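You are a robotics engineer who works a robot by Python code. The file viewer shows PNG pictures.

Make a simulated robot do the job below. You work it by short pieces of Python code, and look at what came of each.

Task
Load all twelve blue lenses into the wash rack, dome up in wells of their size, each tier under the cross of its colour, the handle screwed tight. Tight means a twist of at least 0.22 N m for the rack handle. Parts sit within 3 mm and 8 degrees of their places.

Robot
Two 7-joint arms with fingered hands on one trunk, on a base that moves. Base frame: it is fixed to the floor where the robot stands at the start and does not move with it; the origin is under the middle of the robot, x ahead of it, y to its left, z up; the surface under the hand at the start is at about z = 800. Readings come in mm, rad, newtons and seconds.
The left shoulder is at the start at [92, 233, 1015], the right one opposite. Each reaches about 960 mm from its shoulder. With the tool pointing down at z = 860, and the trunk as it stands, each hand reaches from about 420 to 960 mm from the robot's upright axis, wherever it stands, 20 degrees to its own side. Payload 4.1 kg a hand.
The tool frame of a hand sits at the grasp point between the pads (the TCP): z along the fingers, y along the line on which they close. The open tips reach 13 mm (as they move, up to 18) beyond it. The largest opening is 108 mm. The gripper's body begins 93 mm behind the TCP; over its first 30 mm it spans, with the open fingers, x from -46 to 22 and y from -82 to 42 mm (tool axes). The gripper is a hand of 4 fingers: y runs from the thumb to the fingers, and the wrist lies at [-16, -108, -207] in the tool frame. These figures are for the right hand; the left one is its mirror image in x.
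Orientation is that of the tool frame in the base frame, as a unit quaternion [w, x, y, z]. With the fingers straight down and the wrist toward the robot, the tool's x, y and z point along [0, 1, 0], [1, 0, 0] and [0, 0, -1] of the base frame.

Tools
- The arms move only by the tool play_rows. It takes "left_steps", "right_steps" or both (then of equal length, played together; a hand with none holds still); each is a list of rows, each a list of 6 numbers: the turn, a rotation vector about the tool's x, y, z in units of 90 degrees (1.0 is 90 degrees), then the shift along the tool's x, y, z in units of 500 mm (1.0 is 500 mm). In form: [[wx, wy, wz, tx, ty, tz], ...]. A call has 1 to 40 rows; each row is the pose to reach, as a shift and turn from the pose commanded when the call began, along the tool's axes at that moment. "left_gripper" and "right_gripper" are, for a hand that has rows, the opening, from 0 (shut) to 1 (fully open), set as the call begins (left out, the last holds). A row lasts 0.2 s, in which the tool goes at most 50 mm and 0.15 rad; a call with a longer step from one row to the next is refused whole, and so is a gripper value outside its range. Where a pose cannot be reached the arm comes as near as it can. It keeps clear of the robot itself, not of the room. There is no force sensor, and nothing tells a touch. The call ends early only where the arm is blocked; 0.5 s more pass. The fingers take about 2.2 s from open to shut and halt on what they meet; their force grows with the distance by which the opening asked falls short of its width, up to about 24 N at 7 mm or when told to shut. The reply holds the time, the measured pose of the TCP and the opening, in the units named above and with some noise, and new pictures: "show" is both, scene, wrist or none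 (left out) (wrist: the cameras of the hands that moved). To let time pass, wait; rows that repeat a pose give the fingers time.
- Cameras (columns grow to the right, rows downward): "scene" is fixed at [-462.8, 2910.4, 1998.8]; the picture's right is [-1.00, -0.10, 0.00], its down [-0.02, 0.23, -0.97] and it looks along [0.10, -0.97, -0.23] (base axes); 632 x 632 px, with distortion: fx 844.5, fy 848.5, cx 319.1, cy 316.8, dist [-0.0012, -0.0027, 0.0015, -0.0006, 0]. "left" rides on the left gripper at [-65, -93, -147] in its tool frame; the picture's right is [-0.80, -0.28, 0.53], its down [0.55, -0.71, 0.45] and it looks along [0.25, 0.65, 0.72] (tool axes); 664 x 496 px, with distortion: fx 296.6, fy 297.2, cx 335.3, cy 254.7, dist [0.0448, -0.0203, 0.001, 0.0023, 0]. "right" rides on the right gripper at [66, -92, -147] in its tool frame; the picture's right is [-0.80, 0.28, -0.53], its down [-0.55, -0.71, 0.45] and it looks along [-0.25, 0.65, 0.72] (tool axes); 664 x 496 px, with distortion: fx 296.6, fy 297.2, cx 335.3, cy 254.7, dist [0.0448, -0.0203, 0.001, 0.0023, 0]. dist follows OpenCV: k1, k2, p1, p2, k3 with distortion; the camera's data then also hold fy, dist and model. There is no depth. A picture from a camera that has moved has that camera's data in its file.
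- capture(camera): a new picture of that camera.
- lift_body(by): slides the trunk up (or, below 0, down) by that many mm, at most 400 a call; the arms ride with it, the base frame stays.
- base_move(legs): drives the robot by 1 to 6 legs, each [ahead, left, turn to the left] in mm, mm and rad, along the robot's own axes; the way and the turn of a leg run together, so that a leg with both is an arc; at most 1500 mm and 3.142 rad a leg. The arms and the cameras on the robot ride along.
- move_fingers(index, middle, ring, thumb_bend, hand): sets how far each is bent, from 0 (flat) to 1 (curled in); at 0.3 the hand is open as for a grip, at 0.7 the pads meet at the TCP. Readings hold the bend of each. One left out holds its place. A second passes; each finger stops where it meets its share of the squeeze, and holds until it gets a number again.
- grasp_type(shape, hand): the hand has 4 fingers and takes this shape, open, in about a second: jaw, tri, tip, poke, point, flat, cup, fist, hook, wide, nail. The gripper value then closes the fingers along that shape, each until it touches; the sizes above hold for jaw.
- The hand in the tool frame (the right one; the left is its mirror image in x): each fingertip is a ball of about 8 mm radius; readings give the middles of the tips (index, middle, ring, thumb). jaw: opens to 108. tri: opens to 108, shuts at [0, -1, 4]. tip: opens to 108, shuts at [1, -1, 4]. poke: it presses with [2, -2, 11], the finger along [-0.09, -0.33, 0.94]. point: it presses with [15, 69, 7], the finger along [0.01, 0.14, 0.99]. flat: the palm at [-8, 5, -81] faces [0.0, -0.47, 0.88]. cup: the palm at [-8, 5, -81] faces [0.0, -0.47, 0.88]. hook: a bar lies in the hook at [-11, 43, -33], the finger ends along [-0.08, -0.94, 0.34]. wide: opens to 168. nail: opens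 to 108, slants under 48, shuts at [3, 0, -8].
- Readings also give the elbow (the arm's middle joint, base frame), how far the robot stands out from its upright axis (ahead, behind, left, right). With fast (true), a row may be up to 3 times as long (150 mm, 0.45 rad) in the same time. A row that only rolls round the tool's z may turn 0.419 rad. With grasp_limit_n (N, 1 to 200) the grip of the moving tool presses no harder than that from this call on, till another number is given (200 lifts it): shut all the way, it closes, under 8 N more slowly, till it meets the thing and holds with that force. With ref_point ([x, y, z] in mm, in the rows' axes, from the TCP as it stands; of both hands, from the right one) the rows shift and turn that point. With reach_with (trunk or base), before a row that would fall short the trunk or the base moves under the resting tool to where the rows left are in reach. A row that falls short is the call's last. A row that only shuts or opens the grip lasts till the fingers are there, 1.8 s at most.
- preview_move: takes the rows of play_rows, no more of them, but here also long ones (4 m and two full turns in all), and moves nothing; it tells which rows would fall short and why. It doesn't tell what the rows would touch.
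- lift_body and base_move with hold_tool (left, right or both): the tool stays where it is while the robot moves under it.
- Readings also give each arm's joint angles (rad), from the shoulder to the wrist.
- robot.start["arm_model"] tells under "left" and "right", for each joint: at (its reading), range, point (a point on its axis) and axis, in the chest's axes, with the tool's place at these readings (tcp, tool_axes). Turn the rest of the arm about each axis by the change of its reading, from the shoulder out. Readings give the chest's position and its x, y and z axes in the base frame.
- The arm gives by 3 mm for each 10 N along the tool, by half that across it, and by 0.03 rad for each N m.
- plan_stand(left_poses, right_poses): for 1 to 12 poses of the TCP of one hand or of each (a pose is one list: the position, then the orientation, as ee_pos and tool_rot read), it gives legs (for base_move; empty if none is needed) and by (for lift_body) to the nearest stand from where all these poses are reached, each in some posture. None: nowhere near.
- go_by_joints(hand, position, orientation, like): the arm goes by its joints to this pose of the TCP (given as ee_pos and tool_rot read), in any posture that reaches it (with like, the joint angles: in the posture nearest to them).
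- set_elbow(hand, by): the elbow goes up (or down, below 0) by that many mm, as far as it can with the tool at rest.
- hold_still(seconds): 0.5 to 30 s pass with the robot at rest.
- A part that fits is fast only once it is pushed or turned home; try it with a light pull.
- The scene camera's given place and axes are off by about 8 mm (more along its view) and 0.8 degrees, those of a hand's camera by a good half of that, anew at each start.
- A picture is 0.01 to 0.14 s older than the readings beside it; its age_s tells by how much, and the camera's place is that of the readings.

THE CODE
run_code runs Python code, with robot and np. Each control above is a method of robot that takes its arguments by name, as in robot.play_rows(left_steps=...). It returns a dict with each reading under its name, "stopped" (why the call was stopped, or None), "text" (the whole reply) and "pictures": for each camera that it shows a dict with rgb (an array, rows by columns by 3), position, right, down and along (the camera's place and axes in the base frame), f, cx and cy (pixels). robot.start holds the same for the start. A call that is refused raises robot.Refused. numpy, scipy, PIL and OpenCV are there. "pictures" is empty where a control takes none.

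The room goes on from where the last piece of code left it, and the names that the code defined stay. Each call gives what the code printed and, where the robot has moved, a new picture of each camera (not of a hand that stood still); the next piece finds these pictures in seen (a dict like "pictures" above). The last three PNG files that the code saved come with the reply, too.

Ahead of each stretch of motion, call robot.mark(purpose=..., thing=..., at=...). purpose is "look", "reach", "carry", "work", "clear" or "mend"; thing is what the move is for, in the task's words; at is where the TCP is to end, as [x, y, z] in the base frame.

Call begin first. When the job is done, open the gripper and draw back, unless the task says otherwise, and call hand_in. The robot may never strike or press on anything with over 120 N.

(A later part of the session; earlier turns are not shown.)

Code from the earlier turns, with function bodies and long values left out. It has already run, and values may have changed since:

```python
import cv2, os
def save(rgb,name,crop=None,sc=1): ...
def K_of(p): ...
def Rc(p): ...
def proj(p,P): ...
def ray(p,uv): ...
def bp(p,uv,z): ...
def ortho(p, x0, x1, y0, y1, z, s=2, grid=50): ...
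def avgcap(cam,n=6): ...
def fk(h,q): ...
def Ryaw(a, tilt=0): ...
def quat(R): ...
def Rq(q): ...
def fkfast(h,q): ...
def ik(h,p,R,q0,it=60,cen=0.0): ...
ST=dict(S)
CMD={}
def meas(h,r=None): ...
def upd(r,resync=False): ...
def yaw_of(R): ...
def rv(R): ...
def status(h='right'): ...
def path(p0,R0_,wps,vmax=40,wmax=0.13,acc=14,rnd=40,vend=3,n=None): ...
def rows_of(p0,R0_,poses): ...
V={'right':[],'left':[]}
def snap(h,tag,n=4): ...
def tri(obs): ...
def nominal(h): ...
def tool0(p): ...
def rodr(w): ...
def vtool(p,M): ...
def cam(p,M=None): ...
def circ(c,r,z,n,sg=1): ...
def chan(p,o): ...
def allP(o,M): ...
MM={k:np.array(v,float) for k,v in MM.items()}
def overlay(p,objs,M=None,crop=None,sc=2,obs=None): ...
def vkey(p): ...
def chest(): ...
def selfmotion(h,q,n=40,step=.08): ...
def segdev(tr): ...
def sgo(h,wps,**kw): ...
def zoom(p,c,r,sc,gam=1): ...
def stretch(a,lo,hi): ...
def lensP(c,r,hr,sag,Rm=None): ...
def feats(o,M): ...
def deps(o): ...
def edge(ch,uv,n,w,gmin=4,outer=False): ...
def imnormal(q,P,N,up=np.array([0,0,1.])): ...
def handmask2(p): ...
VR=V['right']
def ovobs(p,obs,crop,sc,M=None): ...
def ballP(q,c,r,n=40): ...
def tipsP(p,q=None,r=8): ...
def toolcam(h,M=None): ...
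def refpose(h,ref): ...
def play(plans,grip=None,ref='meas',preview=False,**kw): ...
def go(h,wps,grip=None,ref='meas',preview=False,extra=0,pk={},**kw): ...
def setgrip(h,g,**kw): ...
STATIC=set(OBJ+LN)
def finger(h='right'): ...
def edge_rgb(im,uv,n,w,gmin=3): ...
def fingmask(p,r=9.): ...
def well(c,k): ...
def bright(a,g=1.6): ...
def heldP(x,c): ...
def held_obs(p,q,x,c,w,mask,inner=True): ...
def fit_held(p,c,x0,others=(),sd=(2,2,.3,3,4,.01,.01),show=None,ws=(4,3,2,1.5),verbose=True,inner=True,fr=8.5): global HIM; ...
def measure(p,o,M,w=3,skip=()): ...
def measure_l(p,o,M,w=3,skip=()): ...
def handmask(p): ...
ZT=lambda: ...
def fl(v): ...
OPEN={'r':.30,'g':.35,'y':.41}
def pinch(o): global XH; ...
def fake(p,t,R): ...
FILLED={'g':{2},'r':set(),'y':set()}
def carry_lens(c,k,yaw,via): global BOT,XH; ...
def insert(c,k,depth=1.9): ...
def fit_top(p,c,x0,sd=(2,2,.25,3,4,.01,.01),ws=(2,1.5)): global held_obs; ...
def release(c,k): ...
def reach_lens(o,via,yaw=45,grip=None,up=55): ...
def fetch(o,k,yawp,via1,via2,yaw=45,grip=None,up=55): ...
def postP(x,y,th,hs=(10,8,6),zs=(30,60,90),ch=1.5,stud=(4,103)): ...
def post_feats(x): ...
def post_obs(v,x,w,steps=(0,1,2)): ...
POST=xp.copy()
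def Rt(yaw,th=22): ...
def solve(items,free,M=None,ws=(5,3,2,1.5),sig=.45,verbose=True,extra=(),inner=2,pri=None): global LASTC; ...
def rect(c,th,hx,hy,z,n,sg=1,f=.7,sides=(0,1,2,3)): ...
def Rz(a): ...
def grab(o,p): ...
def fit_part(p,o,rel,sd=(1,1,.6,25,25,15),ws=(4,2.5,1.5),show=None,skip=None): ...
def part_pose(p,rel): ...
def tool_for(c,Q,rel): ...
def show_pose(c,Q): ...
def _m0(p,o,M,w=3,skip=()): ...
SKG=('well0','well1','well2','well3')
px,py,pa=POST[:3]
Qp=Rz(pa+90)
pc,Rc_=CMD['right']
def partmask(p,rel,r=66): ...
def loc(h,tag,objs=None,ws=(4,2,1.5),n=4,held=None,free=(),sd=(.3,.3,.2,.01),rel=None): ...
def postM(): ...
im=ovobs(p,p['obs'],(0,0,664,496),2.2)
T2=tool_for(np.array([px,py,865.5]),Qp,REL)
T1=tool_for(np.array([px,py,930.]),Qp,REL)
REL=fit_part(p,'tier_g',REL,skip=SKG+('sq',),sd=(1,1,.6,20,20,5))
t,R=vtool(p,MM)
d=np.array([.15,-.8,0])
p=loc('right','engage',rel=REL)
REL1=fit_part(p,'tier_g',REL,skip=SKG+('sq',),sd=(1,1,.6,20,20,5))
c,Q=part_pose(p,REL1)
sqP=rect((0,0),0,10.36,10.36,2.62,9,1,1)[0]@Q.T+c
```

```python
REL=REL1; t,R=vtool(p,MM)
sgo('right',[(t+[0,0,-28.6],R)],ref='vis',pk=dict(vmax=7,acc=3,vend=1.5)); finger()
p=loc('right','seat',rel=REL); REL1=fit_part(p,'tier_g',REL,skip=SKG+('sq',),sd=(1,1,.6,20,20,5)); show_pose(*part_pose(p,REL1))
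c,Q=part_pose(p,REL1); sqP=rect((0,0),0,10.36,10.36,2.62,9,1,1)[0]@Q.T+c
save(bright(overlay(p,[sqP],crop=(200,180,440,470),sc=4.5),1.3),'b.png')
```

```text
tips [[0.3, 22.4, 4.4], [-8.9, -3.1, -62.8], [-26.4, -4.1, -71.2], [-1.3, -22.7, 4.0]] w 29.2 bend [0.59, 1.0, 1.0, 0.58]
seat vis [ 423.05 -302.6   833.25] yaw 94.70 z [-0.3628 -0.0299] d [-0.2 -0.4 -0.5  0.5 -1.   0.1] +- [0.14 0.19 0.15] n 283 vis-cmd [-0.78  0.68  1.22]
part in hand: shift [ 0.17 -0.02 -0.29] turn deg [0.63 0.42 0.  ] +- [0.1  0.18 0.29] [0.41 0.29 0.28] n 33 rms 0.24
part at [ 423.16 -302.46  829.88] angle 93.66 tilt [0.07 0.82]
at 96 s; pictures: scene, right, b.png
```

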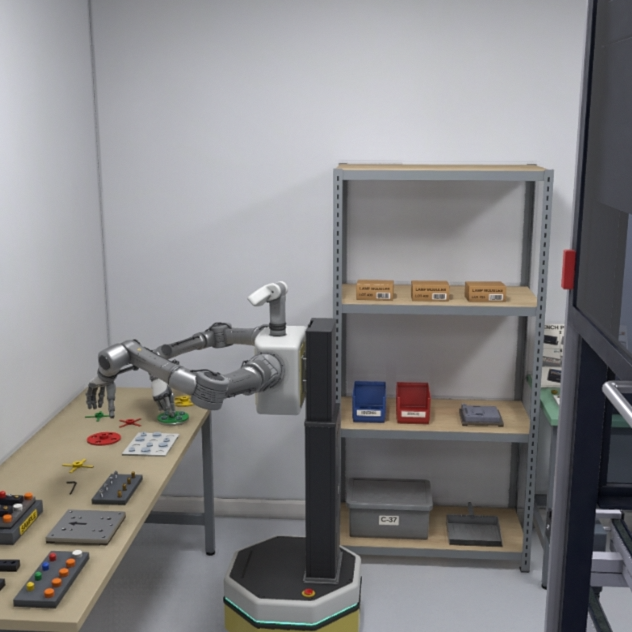

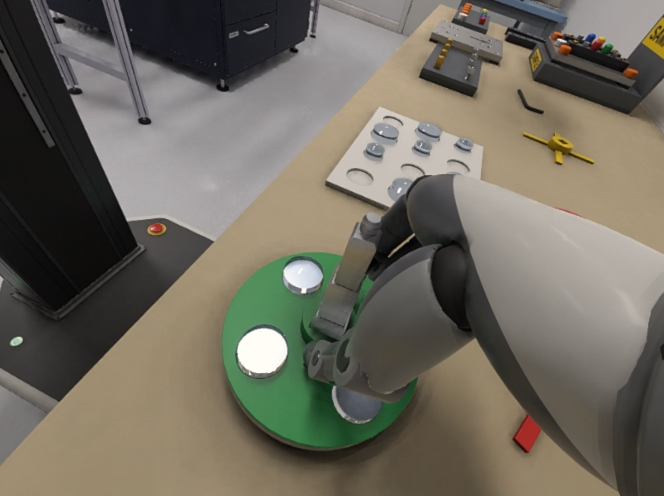

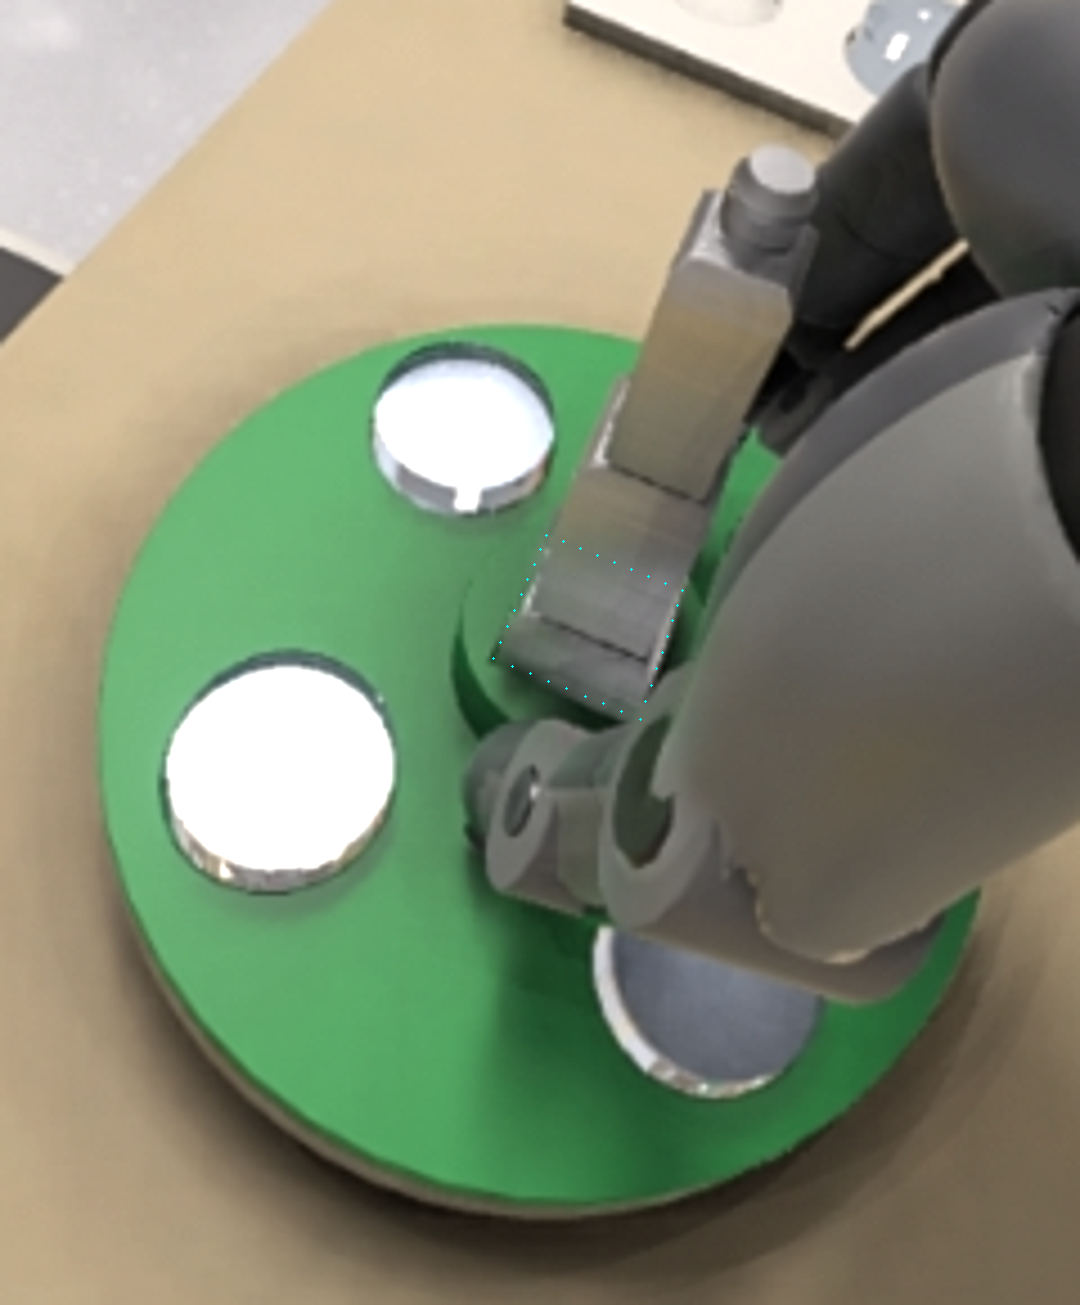

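```python
robot.mark(purpose='clear',thing='green tier',at=[480,-303,865])
setgrip('right',0.44); finger()
p=loc('right','trel',rel=REL1); REL2=fit_part(p,'tier_g',REL1,skip=SKG+('sq',),sd=(1,1,2,20,20,5)); show_pose(*part_pose(p,REL2))
STATIC.discard('base')
pc,Rc_=CMD['right']; x,y,th=MM['cros_g']; G=np.array([-.1,0,3.7]); ZC=811.6
for yw in (th+90,th+80,th):
    Rg=Rt(yw); tg=np.array([x,y,ZC])-Rg@G
    print(yw,go('right',[(pc+[0,0,32],Rc_),(pc+[70,0,40],Rc_),(tg+[0,0,50],Rg),(tg,Rg)],ref='cmd',preview=True,pk=dict(rnd=20)))
    cp,cR=chest(); print(ik('right',cR.T@(tg-cp),cR.T@Rg,ST['right_joint angles'],100)[:3])
```

```text
tips [[0.5, 31.0, 5.3], [-9.1, -3.8, -51.1], [-27.2, -6.8, -59.8], [-3.1, -34.3, 3.2]] w 49.7 bend [0.52, 0.93, 0.95, 0.51]
trel vis [ 423.3  -302.91  833.17] yaw 94.66 z [-0.3613 -0.0333] d [-0.3  0.  -0.5  0.8 -0.2 -1.4] +- [0.14 0.19 0.15] n 292 vis-cmd [-0.53  0.38  1.15]
part in hand: shift [-0.31 -0.48 -1.21] turn deg [ 0.83 -0.13 -0.  ] +- [0.09 0.17 0.54] [0.49 0.34 0.28] n 31 rms 0.19
part at [ 422.94 -302.48  831.  ] angle 93.62 tilt [-0.86  1.12]
58.70823791057401 right hand would fall short: row 9, 10, 11, 12, 13 (row 9: the arm is stretched; short by 29.0 mm and 0.07 rad; no clear posture reaches the last pose from here; it does with the base 100.0 mm ahead and 0.0 to the left and the trunk moved by -150.0; with reach_with the robot looks for a place from which the rows are in reach)
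right fingertips at the last pose, as now bent (base frame): [[757.0, -297.0, 811.0], [764.0, -342.0, 859.0], [779.0, -355.0, 861.0], [726.0, -355.0, 811.0]]
(array([ 1.34831335,  0.34532177, -0.59281116,  0.254     ,  1.60442889, -1.43468945, -0.88662819]), np.float64(0.19583099248215793), np.float64(0.21909000000000023))
48.70823791057401 right hand would fall short: row 10, 11, 12, 13 (row 10: the arm is stretched; short by 31.0 mm and 0.087 rad; no clear posture reaches the last pose from here; it does with the base 100.0 mm ahead and 0.0 to the left; it does with the tool turned by [0.017, -0.506, -0.14] rad about the base axes; with reach_with the robot looks for a place from which the rows are in reach)
right fingertips at the last pose, as now bent (base frame): [[761.0, -300.0, 811.0], [760.0, -345.0, 859.0], [773.0, -361.0, 861.0], [720.0, -352.0, 811.0]]
(array([ 1.34141042,  0.35074588, -0.60725692,  0.254     ,  1.6134282 , -1.31826373, -0.76139141]), np.float64(0.11934069011885713), np.float64(0.2190899999999999))
-31.291762089425983 every row is in reach
right fingertips at the last pose, as now bent (base frame): [[768.0, -339.0, 811.0], [723.0, -346.0, 859.0], [710.0, -362.0, 861.0], [710.0, -308.0, 811.0]]
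(array([ 1.02582994,  0.64830626, -1.06107969,  1.38676317,  0.55315615, -1.11683265,  1.70885056]), np.float64(2.0959823359102252e-05), np.float64(0.8902973509758703))
at 98 s; pictures: scene, right
```

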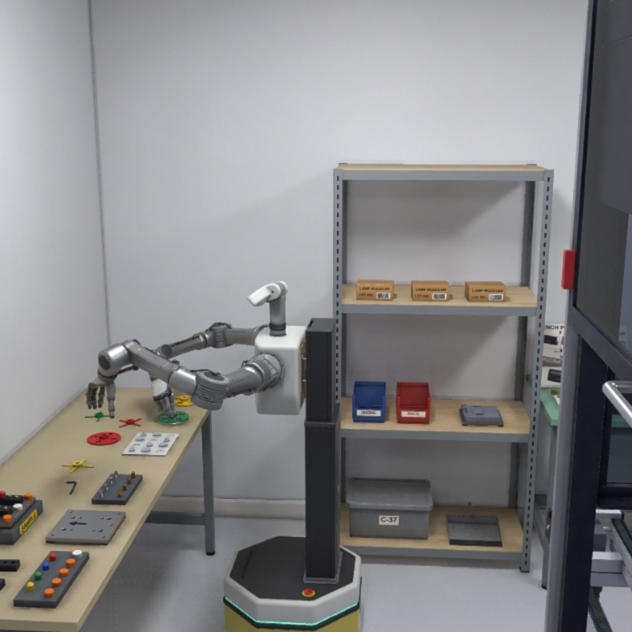

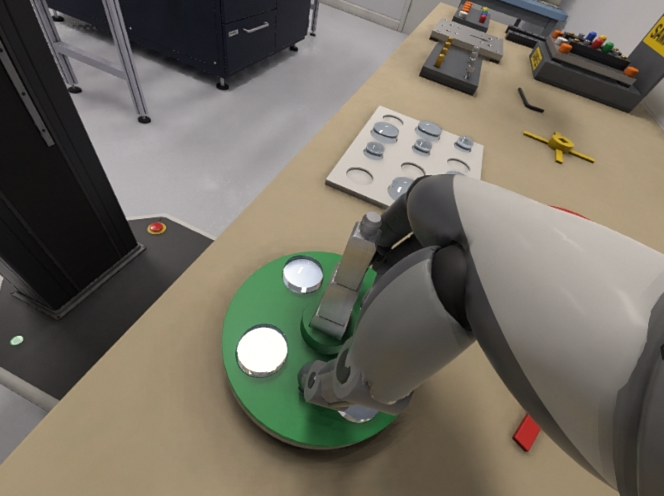

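```python
def reach_part(o,yaw,tilt,zc,wps,thing,grip=None,pk=dict(rnd=25,vend=1.5,acc=12,vmax=42,wmax=.14),tol=(1.3,1.8,.7)):
    x,y,th=MM[o][:3]; Rg=Rt(yaw,tilt); tg=np.array([x,y,zc])-Rg@G
    robot.mark(purpose='reach',thing=thing,at=fl(tg))
    sgo('right',wps+[(tg+[0,0,45],Rg),(tg+[0,0,.3],Rg)],ref='cmd',grip=grip,pk=pk)
    p=loc('right','pregrip',free=[o],sd=(.5,.5,.4)); t,R=vtool(p,MM); c=np.array([*MM[o][:2],zc]); e=Ryaw(yaw).T@(c-(t+R@G)); print('err',np.round(e,2),'elbow',ST['right_elbow'])
    if np.abs(e).max()>4: raise RuntimeError('off')
    if abs(e[0])>tol[0] or abs(e[1])>tol[1] or e[2]>tol[2]:
        play({'right':[(c-R@G,R)]},ref='vis'); p=loc('right','pregrip2',free=[o]); t,R=vtool(p,MM); e=Ryaw(yaw).T@(c-(t+R@G)); print('err',np.round(e,2))
    return p
def pinch_part(o,n):
    global REL
    setgrip('right',0,grasp_limit_n=n); finger()
    p=loc('right','pinch',free=[o],sd=(1,1,1)); t,R=vtool(p,MM); print('tips z',[round(float((t+R@c)[2]),1) for c in p['tips'][[0,3]]])
    REL=fit_part(p,o,grab(o,p),show='a.png'); STATIC.discard(o); return p
th=MM['cros_g'][2]
p=reach_part('cros_g',th,17,810.9,[(pc+[0,0,30],Rc_),(pc+[90,0,45],Rc_)],'green cross')
p=pinch_part('cros_g',10)
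```

```text
pregrip vis [ 741.57 -324.41  813.  ] yaw -31.28 z [0.1474 0.2484] d [-0.3 -0.3 -0.6  0.1 -0.1 -0. ] +- [0.36 0.36 0.27] n 65 vis-cmd [ 0.67 -0.02 -1.77] [0.26 0.27 0.02]
err [ 0.05 -0.48 -1.47] elbow [341.0, -545.7, 1051.9]
tips [[0.3, 21.5, 4.7], [-9.1, -3.8, -51.1], [-27.2, -6.8, -59.8], [-2.4, -29.0, 2.6]] w 33.4 bend [0.58, 0.93, 0.95, 0.56]
pinch vis [ 741.94 -324.45  813.68] yaw -31.23 z [0.1455 0.2497] d [ 0.5 -0.4 -0.3  0.1 -0.1 -0. ] +- [0.45 0.45 0.28] n 58 vis-cmd [ 1.04 -0.05 -1.09] [-2.16  1.5  -0.01]
tips z [809.2, 810.7]
part in hand: shift [ 0.14 -0.07 -0.29] turn deg [0.56 0.06 0.15] +- [0.16 0.07 0.29] [0.41 0.29 0.16] n 57 rms 0.18
at 104 s; pictures: scene, right, a.png
```

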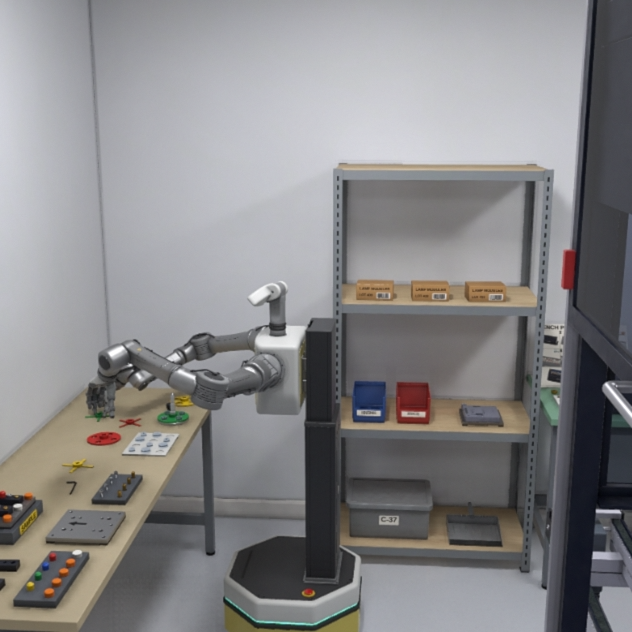

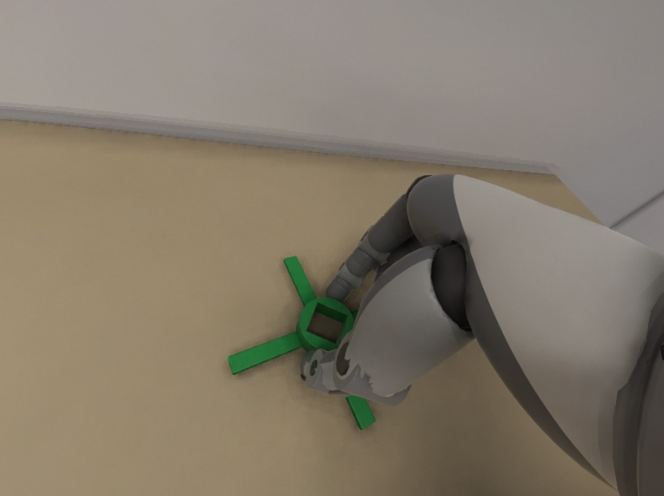

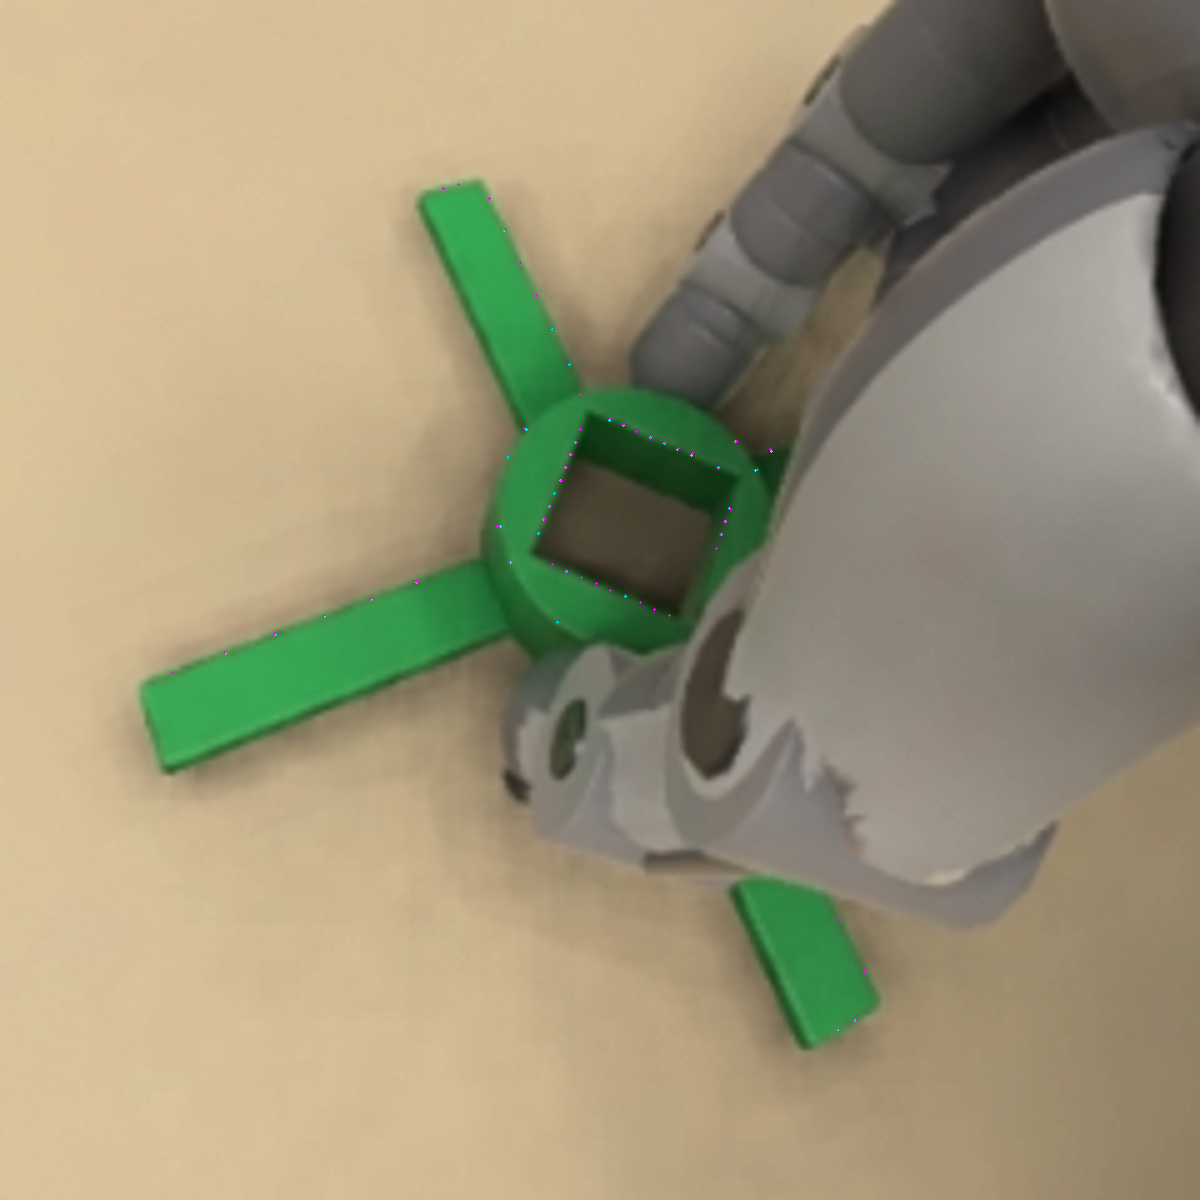

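```python
def over_post(o,zo,via,thing,rot=90,pk=dict(vmax=40,acc=9,vend=2,wmax=.14,rnd=45),skip=()):
    global REL,Qp
    px,py,pa=POST[:3]; Qp=Rz(pa+rot); pc,Rc_=CMD['right']
    T1=tool_for(np.array([px,py,zo+35]),Qp,REL); T2=tool_for(np.array([px,py,zo]),Qp,REL)
    robot.mark(purpose='carry',thing=thing,at=fl(T2[0]))
    sgo('right',[(pc+[0,0,70],Rc_)]+via+[T1,T2],ref='cmd',pk=pk); finger(); print('elbow',ST['right_elbow'],np.round(ST['right_joint angles'],2))
    p=loc('right','overpost',rel=REL); REL=fit_part(p,o,REL,sd=(2,3,1,40,40,40),ws=(6,4,2.5,1.5),skip=skip,show='a.png'); show_pose(*part_pose(p,REL)); return p
p=over_post('cros_g',937.,[([600,-315,965],Rt(30,17))],'green cross')
```

```text
tips [[0.2, 19.7, 3.7], [-8.7, -3.1, -61.1], [-26.7, -6.4, -68.4], [-1.9, -27.1, 2.5]] w 29.4 bend [0.61, 0.99, 1.0, 0.57]
elbow [276.9, -658.3, 1136.3] [ 1.24  1.1  -1.04  1.96  2.17 -1.24 -0.5 ]
overpost vis [ 423.07 -299.01  938.7 ] yaw 93.72 z [-0.2967 -0.0268] d [-0.2  0.3 -0.2 -0.3 -0.2  0.9] +- [0.19 0.12 0.19] n 209 vis-cmd [-0.59 -0.01 -0.99]
part in hand: shift [ 0.26 -0.08 -0.32] turn deg [-0.08  0.38  0.96] +- [0.17 0.08 0.32] [0.45 0.4  0.19] n 41 rms 0.15
part at [ 422.07 -302.89  936.31] angle 92.54 tilt [ 0.07 -0.28]
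at 110 s; pictures: scene, right, a.png
```

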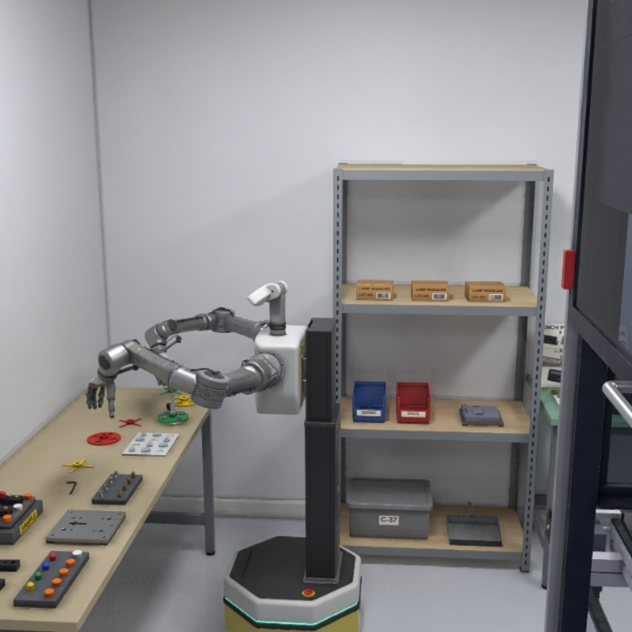

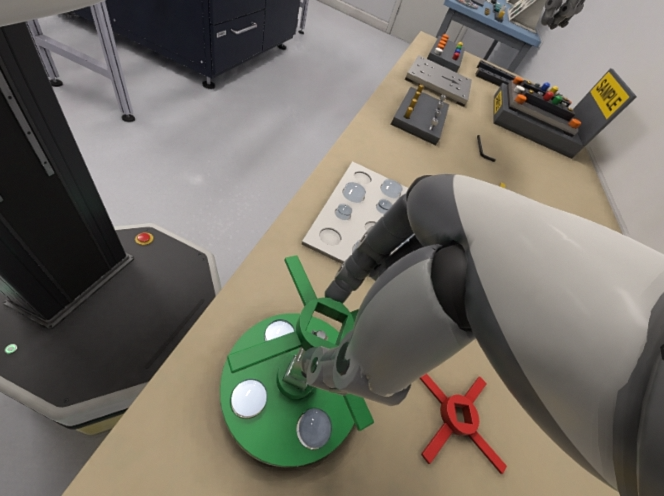

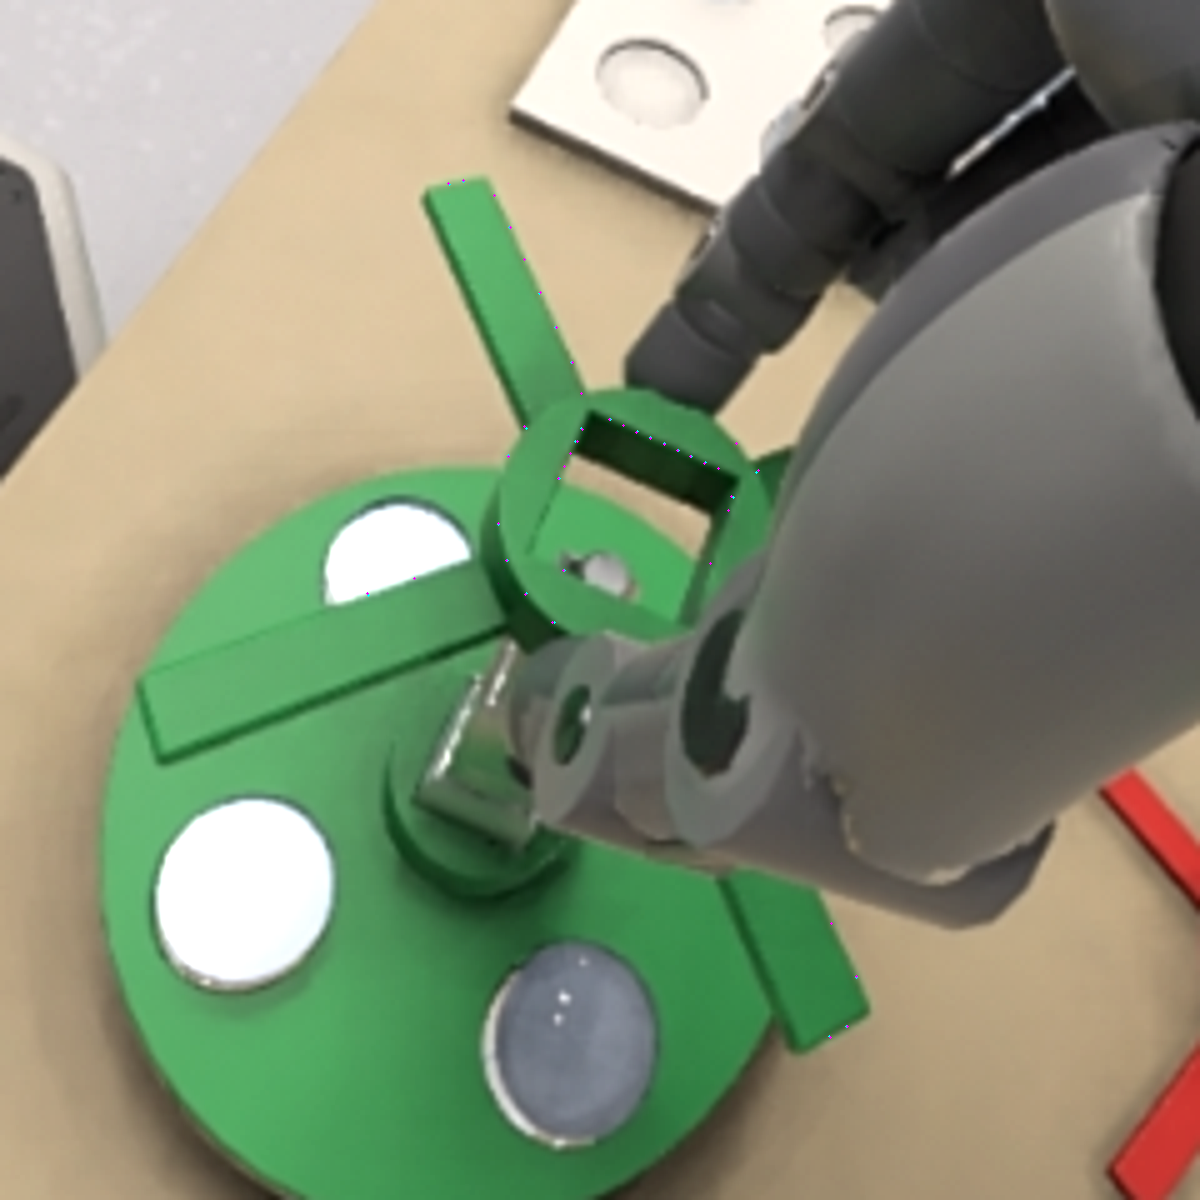

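```python
def fit_stacked(p,o,dz,rel=None,skip=None,sd=(1,1,.01,2)):
    M=MM; px,py,pa=POST[:3]; M[o]=np.array([px,py,pa,dz]); mu=M[o].copy()
    sk=skip if skip is not None else (SKG+('sq','rimb','hub') if o.startswith('tier') else ('sq',))
    solve([(p,o,sk)],[o],ws=(4,2,1.5),verbose=0,pri={o:(mu,sd)}); print(o,np.round(M[o],2),'+-',np.round(LASTC[0][o],2),LASTC[1:])
fit_stacked(p,'tier_g',12.,sd=(.3,.3,.01,2))
def lower_part(o,zstep,zseat,skip,hb):
    """zstep: top of the step to enter; zseat: where the part's underside rests; hb: origin over the underside"""
    global REL
    px,py,pa=POST[:3]; p=VR[-1]; c,Q=part_pose(p,REL); t,R=vtool(p,MM)
    if c[2]-hb>zstep+12:
        T1=tool_for(np.array([px,py,c[2]-7]),Qp,REL); T2=tool_for(np.array([px,py,zstep+3+hb]),Qp,REL)
        sgo('right',[T1,T2],ref='vis',pk=dict(vmax=18,acc=6,vend=2,rnd=4))
        p=loc('right','onpost',rel=REL); REL=fit_part(p,o,REL,skip=skip+('sq',),sd=(.7,.7,.5,15,15,10)); c,Q=part_pose(p,REL); show_pose(c,Q); t,R=vtool(p,MM)
    d=np.array([px,py,0])-[c[0],c[1],0]; da=(pa-np.degrees(np.arctan2(Q[1,0],Q[0,0]))+45)%90-45; print('offset',np.round(d,2),round(da,2))
    if np.linalg.norm(d)>2.5 or abs(da)>3: raise RuntimeError('off')
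    Q2=Rz(da)@Q; h0=c[2]-hb; zs=[h0-.5,zstep+.3,zstep-2,zstep-4.5]; z=zs[-1]
    while z>zseat-.5+1e-6: z=max(zseat-.5,z-min(6,max(1.5,(z-zseat)*.55))); zs.append(z)
    play({'right':[tool_for(np.array([px,py,z+hb]),Q2,REL) for z in zs]},ref='vis'); finger()
    p=loc('right','seat',rel=REL); REL=fit_part(p,o,REL,skip=skip+('sq',),sd=(.7,.7,.7,20,20,15),show='a.png'); c,Q=part_pose(p,REL); show_pose(c,Q); print('underside %.1f want %.1f'%(c[2]-hb,zseat))
    return c[2]-hb-zseat
e=lower_part('cros_g',844.8,832.4,(),10.5)
```

```text
tier_g [ 423.03 -302.7     3.63   12.21] +- [0.1  0.12 0.01 0.35] (29, np.float64(0.10193992087041222))
onpost vis [ 424.25 -297.98  861.49] yaw 94.71 z [-0.2972 -0.0331] d [-0.1  0.4 -0.  -0.3 -1.   0.3] +- [0.14 0.11 0.13] n 307 vis-cmd [-0.02  0.62 -0.18]
part in hand: shift [ 0.05  0.02 -0.05] turn deg [-0.01  0.4   0.12] +- [0.37 0.34 0.45] [0.64 0.56 0.28] n 7 rms 0.06
part at [ 423.33 -301.91  859.12] angle 93.41 tilt [ 0.17 -0.6 ]
offset [-0.52 -0.74  0.  ] 0.22
tips [[0.0, 18.7, 3.5], [-9.3, -2.7, -62.4], [-26.7, -6.4, -68.4], [-1.9, -27.1, 2.5]] w 29.9 bend [0.61, 1.0, 1.0, 0.56]
seat vis [ 423.87 -298.65  844.56] yaw 95.20 z [-0.2985 -0.0363] d [-0.6  0.7 -0.1  0.2 -0.1 -0.3] +- [0.14 0.18 0.14] n 290 vis-cmd [ 0.1   0.73 -0.39]
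part in hand: shift [-0.11 -0.13 -0.24] turn deg [ 0.43 -0.4   0.12] +- [0.25 0.17 0.48] [0.71 0.46 0.24] n 12 rms 0.29
part at [ 422.84 -302.5   842.45] angle 93.78 tilt [-0.19 -0.2 ]
underside 832.0 want 832.4
at 114 s; pictures: scene, right, a.png
```

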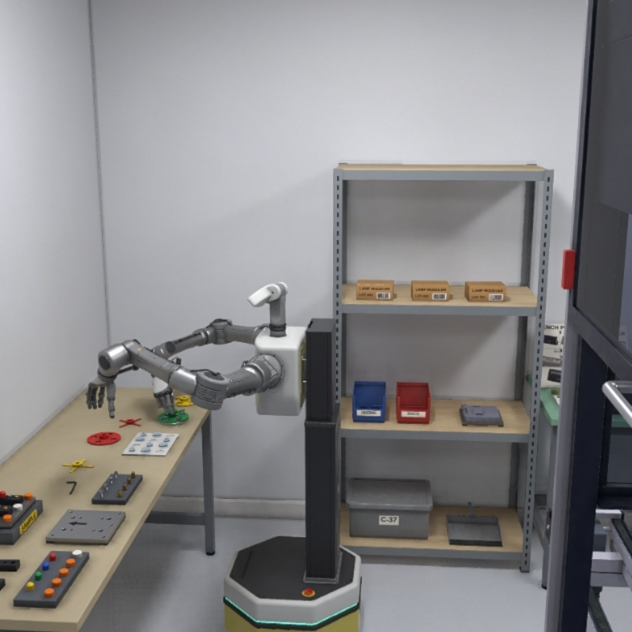

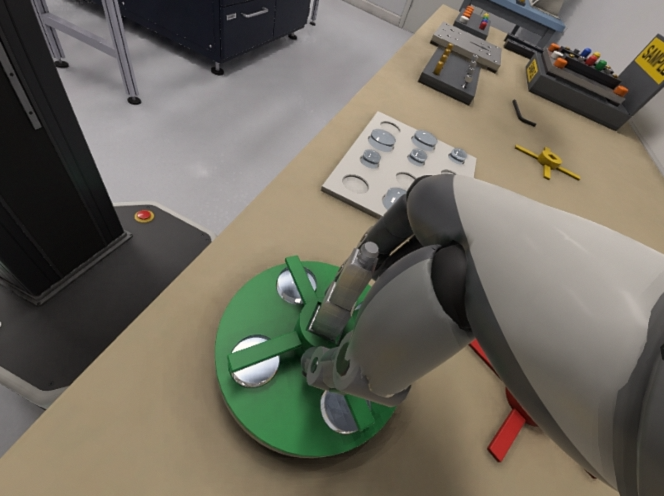

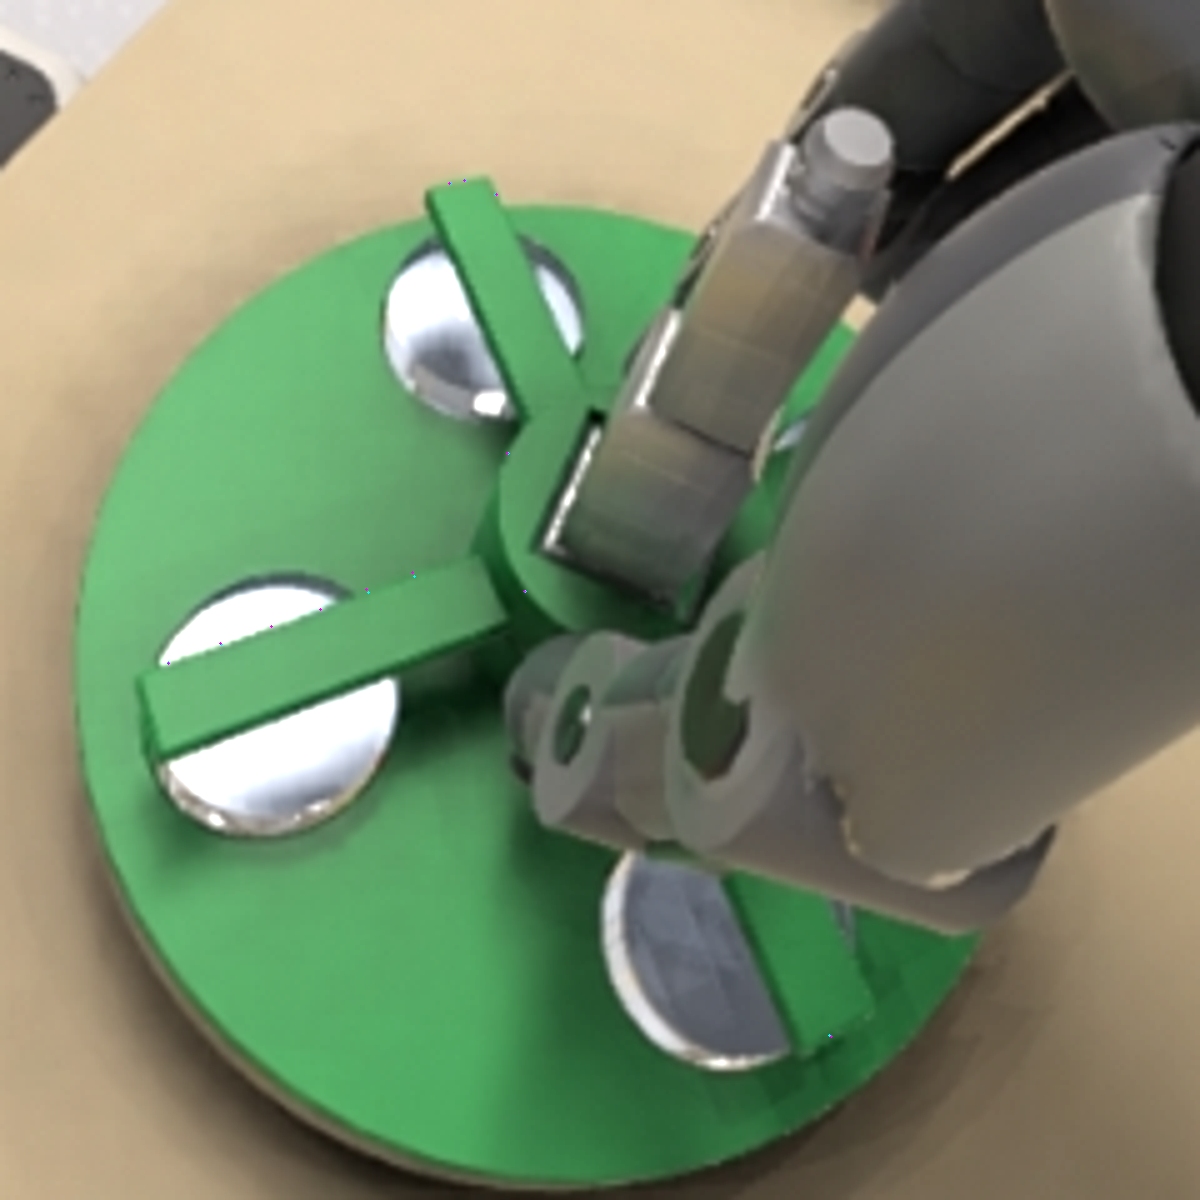

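```python
robot.mark(purpose='clear',thing='green cross',at=[510,-230,890])
setgrip('right',0.44); finger()
pc,Rc_=CMD['right']
sgo('right',[(pc+[0,0,25],Rc_),(pc+[70,0,40],Rc_),([535,-215,890],Rt(70,5))],ref='cmd',pk=dict(rnd=25,vend=4,acc=14))
p=loc('right','away'); save(bright(p['rgb'],1.2),'c.png',(100,250,460,496),3)
upd(robot.grasp_type(shape='nail',hand='right'))
p=fetch('lens_r23',0,48,[],[],grip=OPEN['r'],up=0)
```

```text
tips [[0.2, 31.3, 4.4], [-8.4, -3.8, -51.0], [-27.0, -7.4, -60.0], [-2.8, -31.5, 3.3]] w 46.7 bend [0.52, 0.93, 0.95, 0.52]
away vis [ 534.   -215.02  888.4 ] yaw 69.96 z [-0.0815  0.0255] d [ 0.   0.3  0.2  1.1  0.5 -0.4] +- [0.09 0.07 0.1 ] n 476 vis-cmd [-1.   -0.02 -1.6 ]
pre vis [ 491.31 -115.8   809.6 ] yaw 44.90 z [-0.0007 -0.0014] d [ 0.1 -0.2  0.3 -1.2 -0.4 -0.6] +- [0.03 0.03 0.04] n 408 vis-cmd [-0.08 -1.23  0.92]
err tool [0.81 0.93 1.62] elbow [339.0, -537.5, 1032.1] [ 1.17  0.66 -1.39  2.02  0.71 -1.04  0.97]
pre2 vis [ 491.27 -114.99  808.69] yaw 44.91 z [-0.0011 -0.0014] d [-0.   0.1  0.5 -0.6 -0.6 -1. ] +- [0.03 0.03 0.04] n 407 vis-cmd [-0.2  -1.65  1.64]
err tool [0.21 0.38 0.72]
tips [[2.3, 17.8, -7.5], [-8.6, -4.2, -57.4], [-26.9, -6.4, -64.1], [0.8, -15.5, -8.9]] w 17.1 bend [0.71, 0.97, 0.98, 0.3]
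pinch vis [ 491.2  -115.06  808.67] yaw 44.91 z [-0.001  -0.0013] d [-0.   0.1  0.5 -0.6 -0.5 -1. ] +- [0.03 0.03 0.04] n 401 vis-cmd [-0.27 -1.71  1.62]
expected in hand [ 2.11  0.87 -7.28  0.    0.   12.    0.  ]
tips [[2.3, 17.8, -7.5], [-9.1, -3.4, -62.0], [-27.5, -3.8, -71.0], [0.8, -15.5, -8.9]] w 17.1 bend [0.71, 1.0, 1.0, 0.3]
near vis [677.92 -85.59 814.67] yaw 47.93 z [-0.0019 -0.0011] d [-0.2  0.2 -0.4 -0.   0.2  0.3] +- [0.17 0.21 0.1 ] n 180 vis-cmd [-0.33  0.88  0.13] [-0.12  0.03  0.1 ]
held [ 2.14  0.84 -7.47 -1.75  0.76 12.    0.  ] +- [0.11 0.18 0.24 0.86 0.63 0.01 0.01] n [44] rms 0.22 bottom [2.3  1.21 4.52] mid [ 1.5  1.2 -8.2]
lens bottom - well [0.1  1.29 3.53] elbow [376.9, -423.7, 1064.7]
at 126 s; pictures: scene, right, c.png, a.png
```

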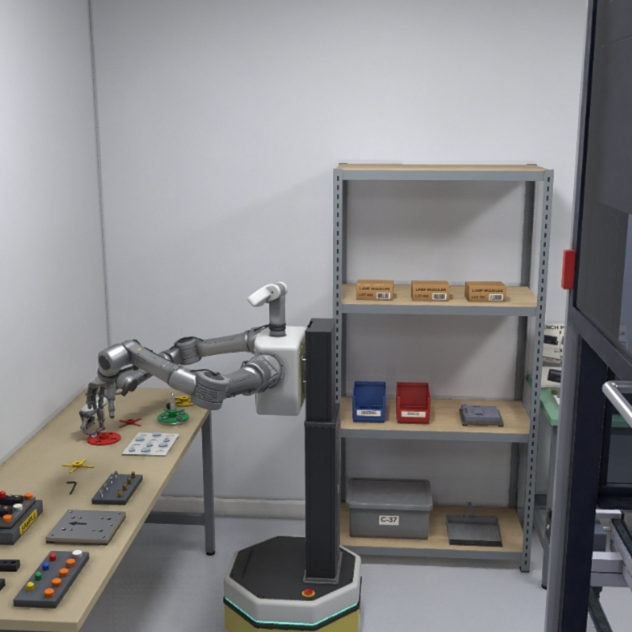

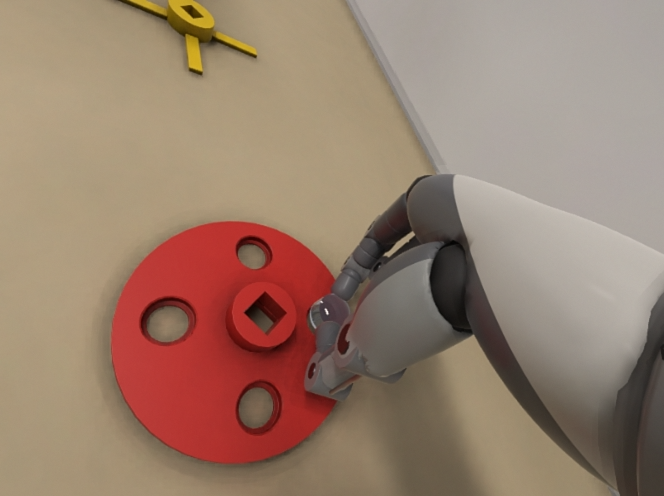

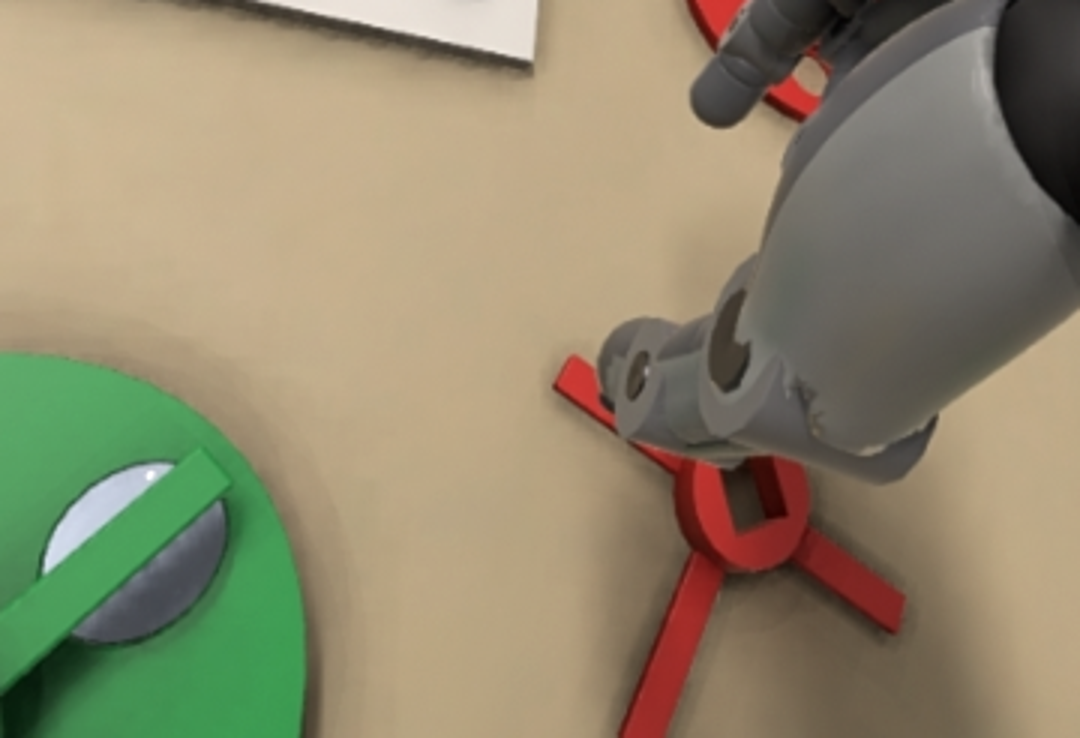

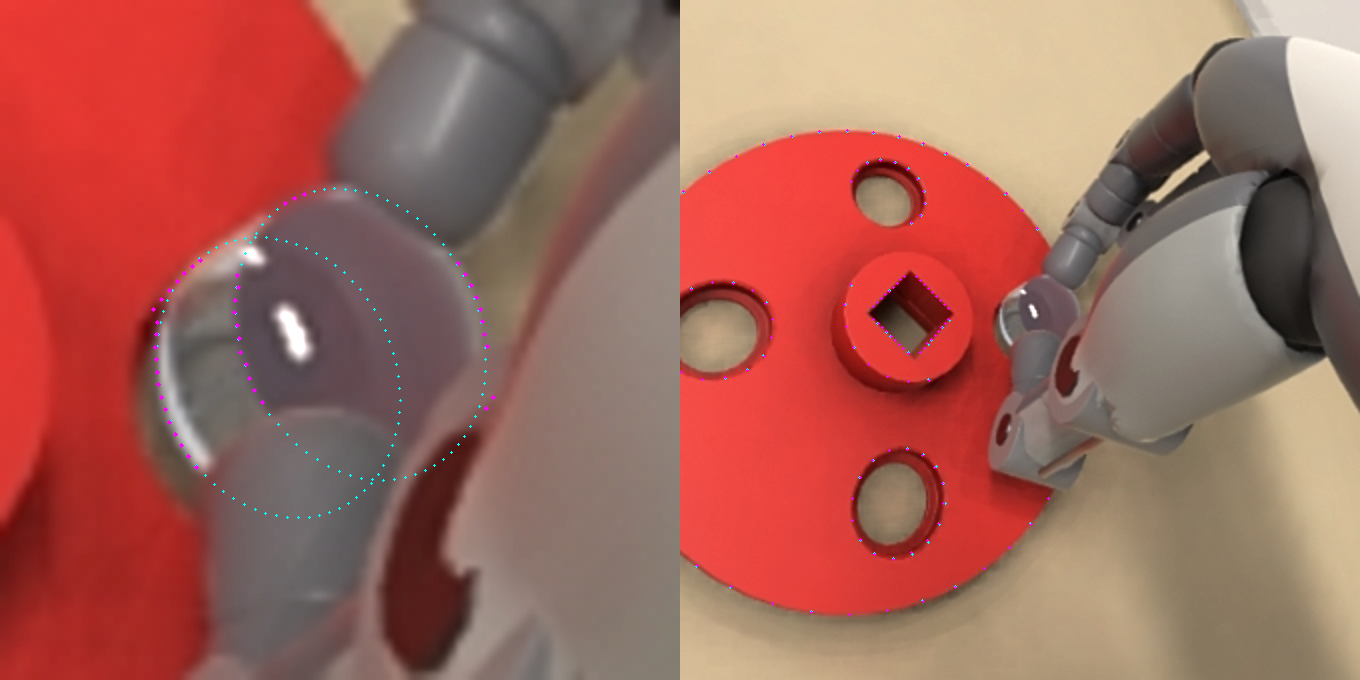

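```python
ok=insert('r',0,2.3); print(ok)
if ok: release('r',0)
```

```text
tips [[2.3, 17.8, -7.5], [-9.1, -3.4, -62.0], [-27.5, -3.8, -71.0], [0.8, -15.5, -8.9]] w 17.7 bend [0.71, 1.0, 1.0, 0.3]
in vis [678.69 -86.86 809.19] yaw 47.92 z [-0.0011 -0.0014] d [-0.1  0.5  0.1  0.7  0.1 -0. ] +- [0.17 0.22 0.1 ] n 151 vis-cmd [0.53 0.89 0.48] [ 0.08  0.13 -0.01]
held [ 2.17  0.88 -7.47 -1.17  0.31 12.    0.  ] +- [0.13 0.2  0.25 1.34 1.19 0.01 0.01] n [26] rms 0.24 bottom [2.23 1.13 4.53] mid [ 1.5  1.2 -8.2]
lens bottom - well [ 0.8  -0.21 -1.97] tilt 1.1 shift in pinch [ 0.03  0.04  0.    0.58 -0.46]
True
rel vis [678.02 -86.94 809.02] yaw 47.90 z [-0.0008 -0.0013] d [-0.5  0.7 -0.4  0.5 -0.   0.4] +- [0.17 0.22 0.1 ] n 150 vis-cmd [-0.14  0.81  0.31] [-0.04  0.04 -0.04]
held [ 2.01  0.99 -5.24 -0.19  0.14 12.   -0.  ] +- [0.23 0.36 0.56 0.63 0.73 0.01 0.01] n [54] rms 0.24 bottom [2.04 1.03 6.76] mid [ 0.4  0.2 -8.3]
seated: rim top - well [ 0.26 -0.54  7.63] tilt 0.2
at 129 s; pictures: scene, right, b.png, c.png
```

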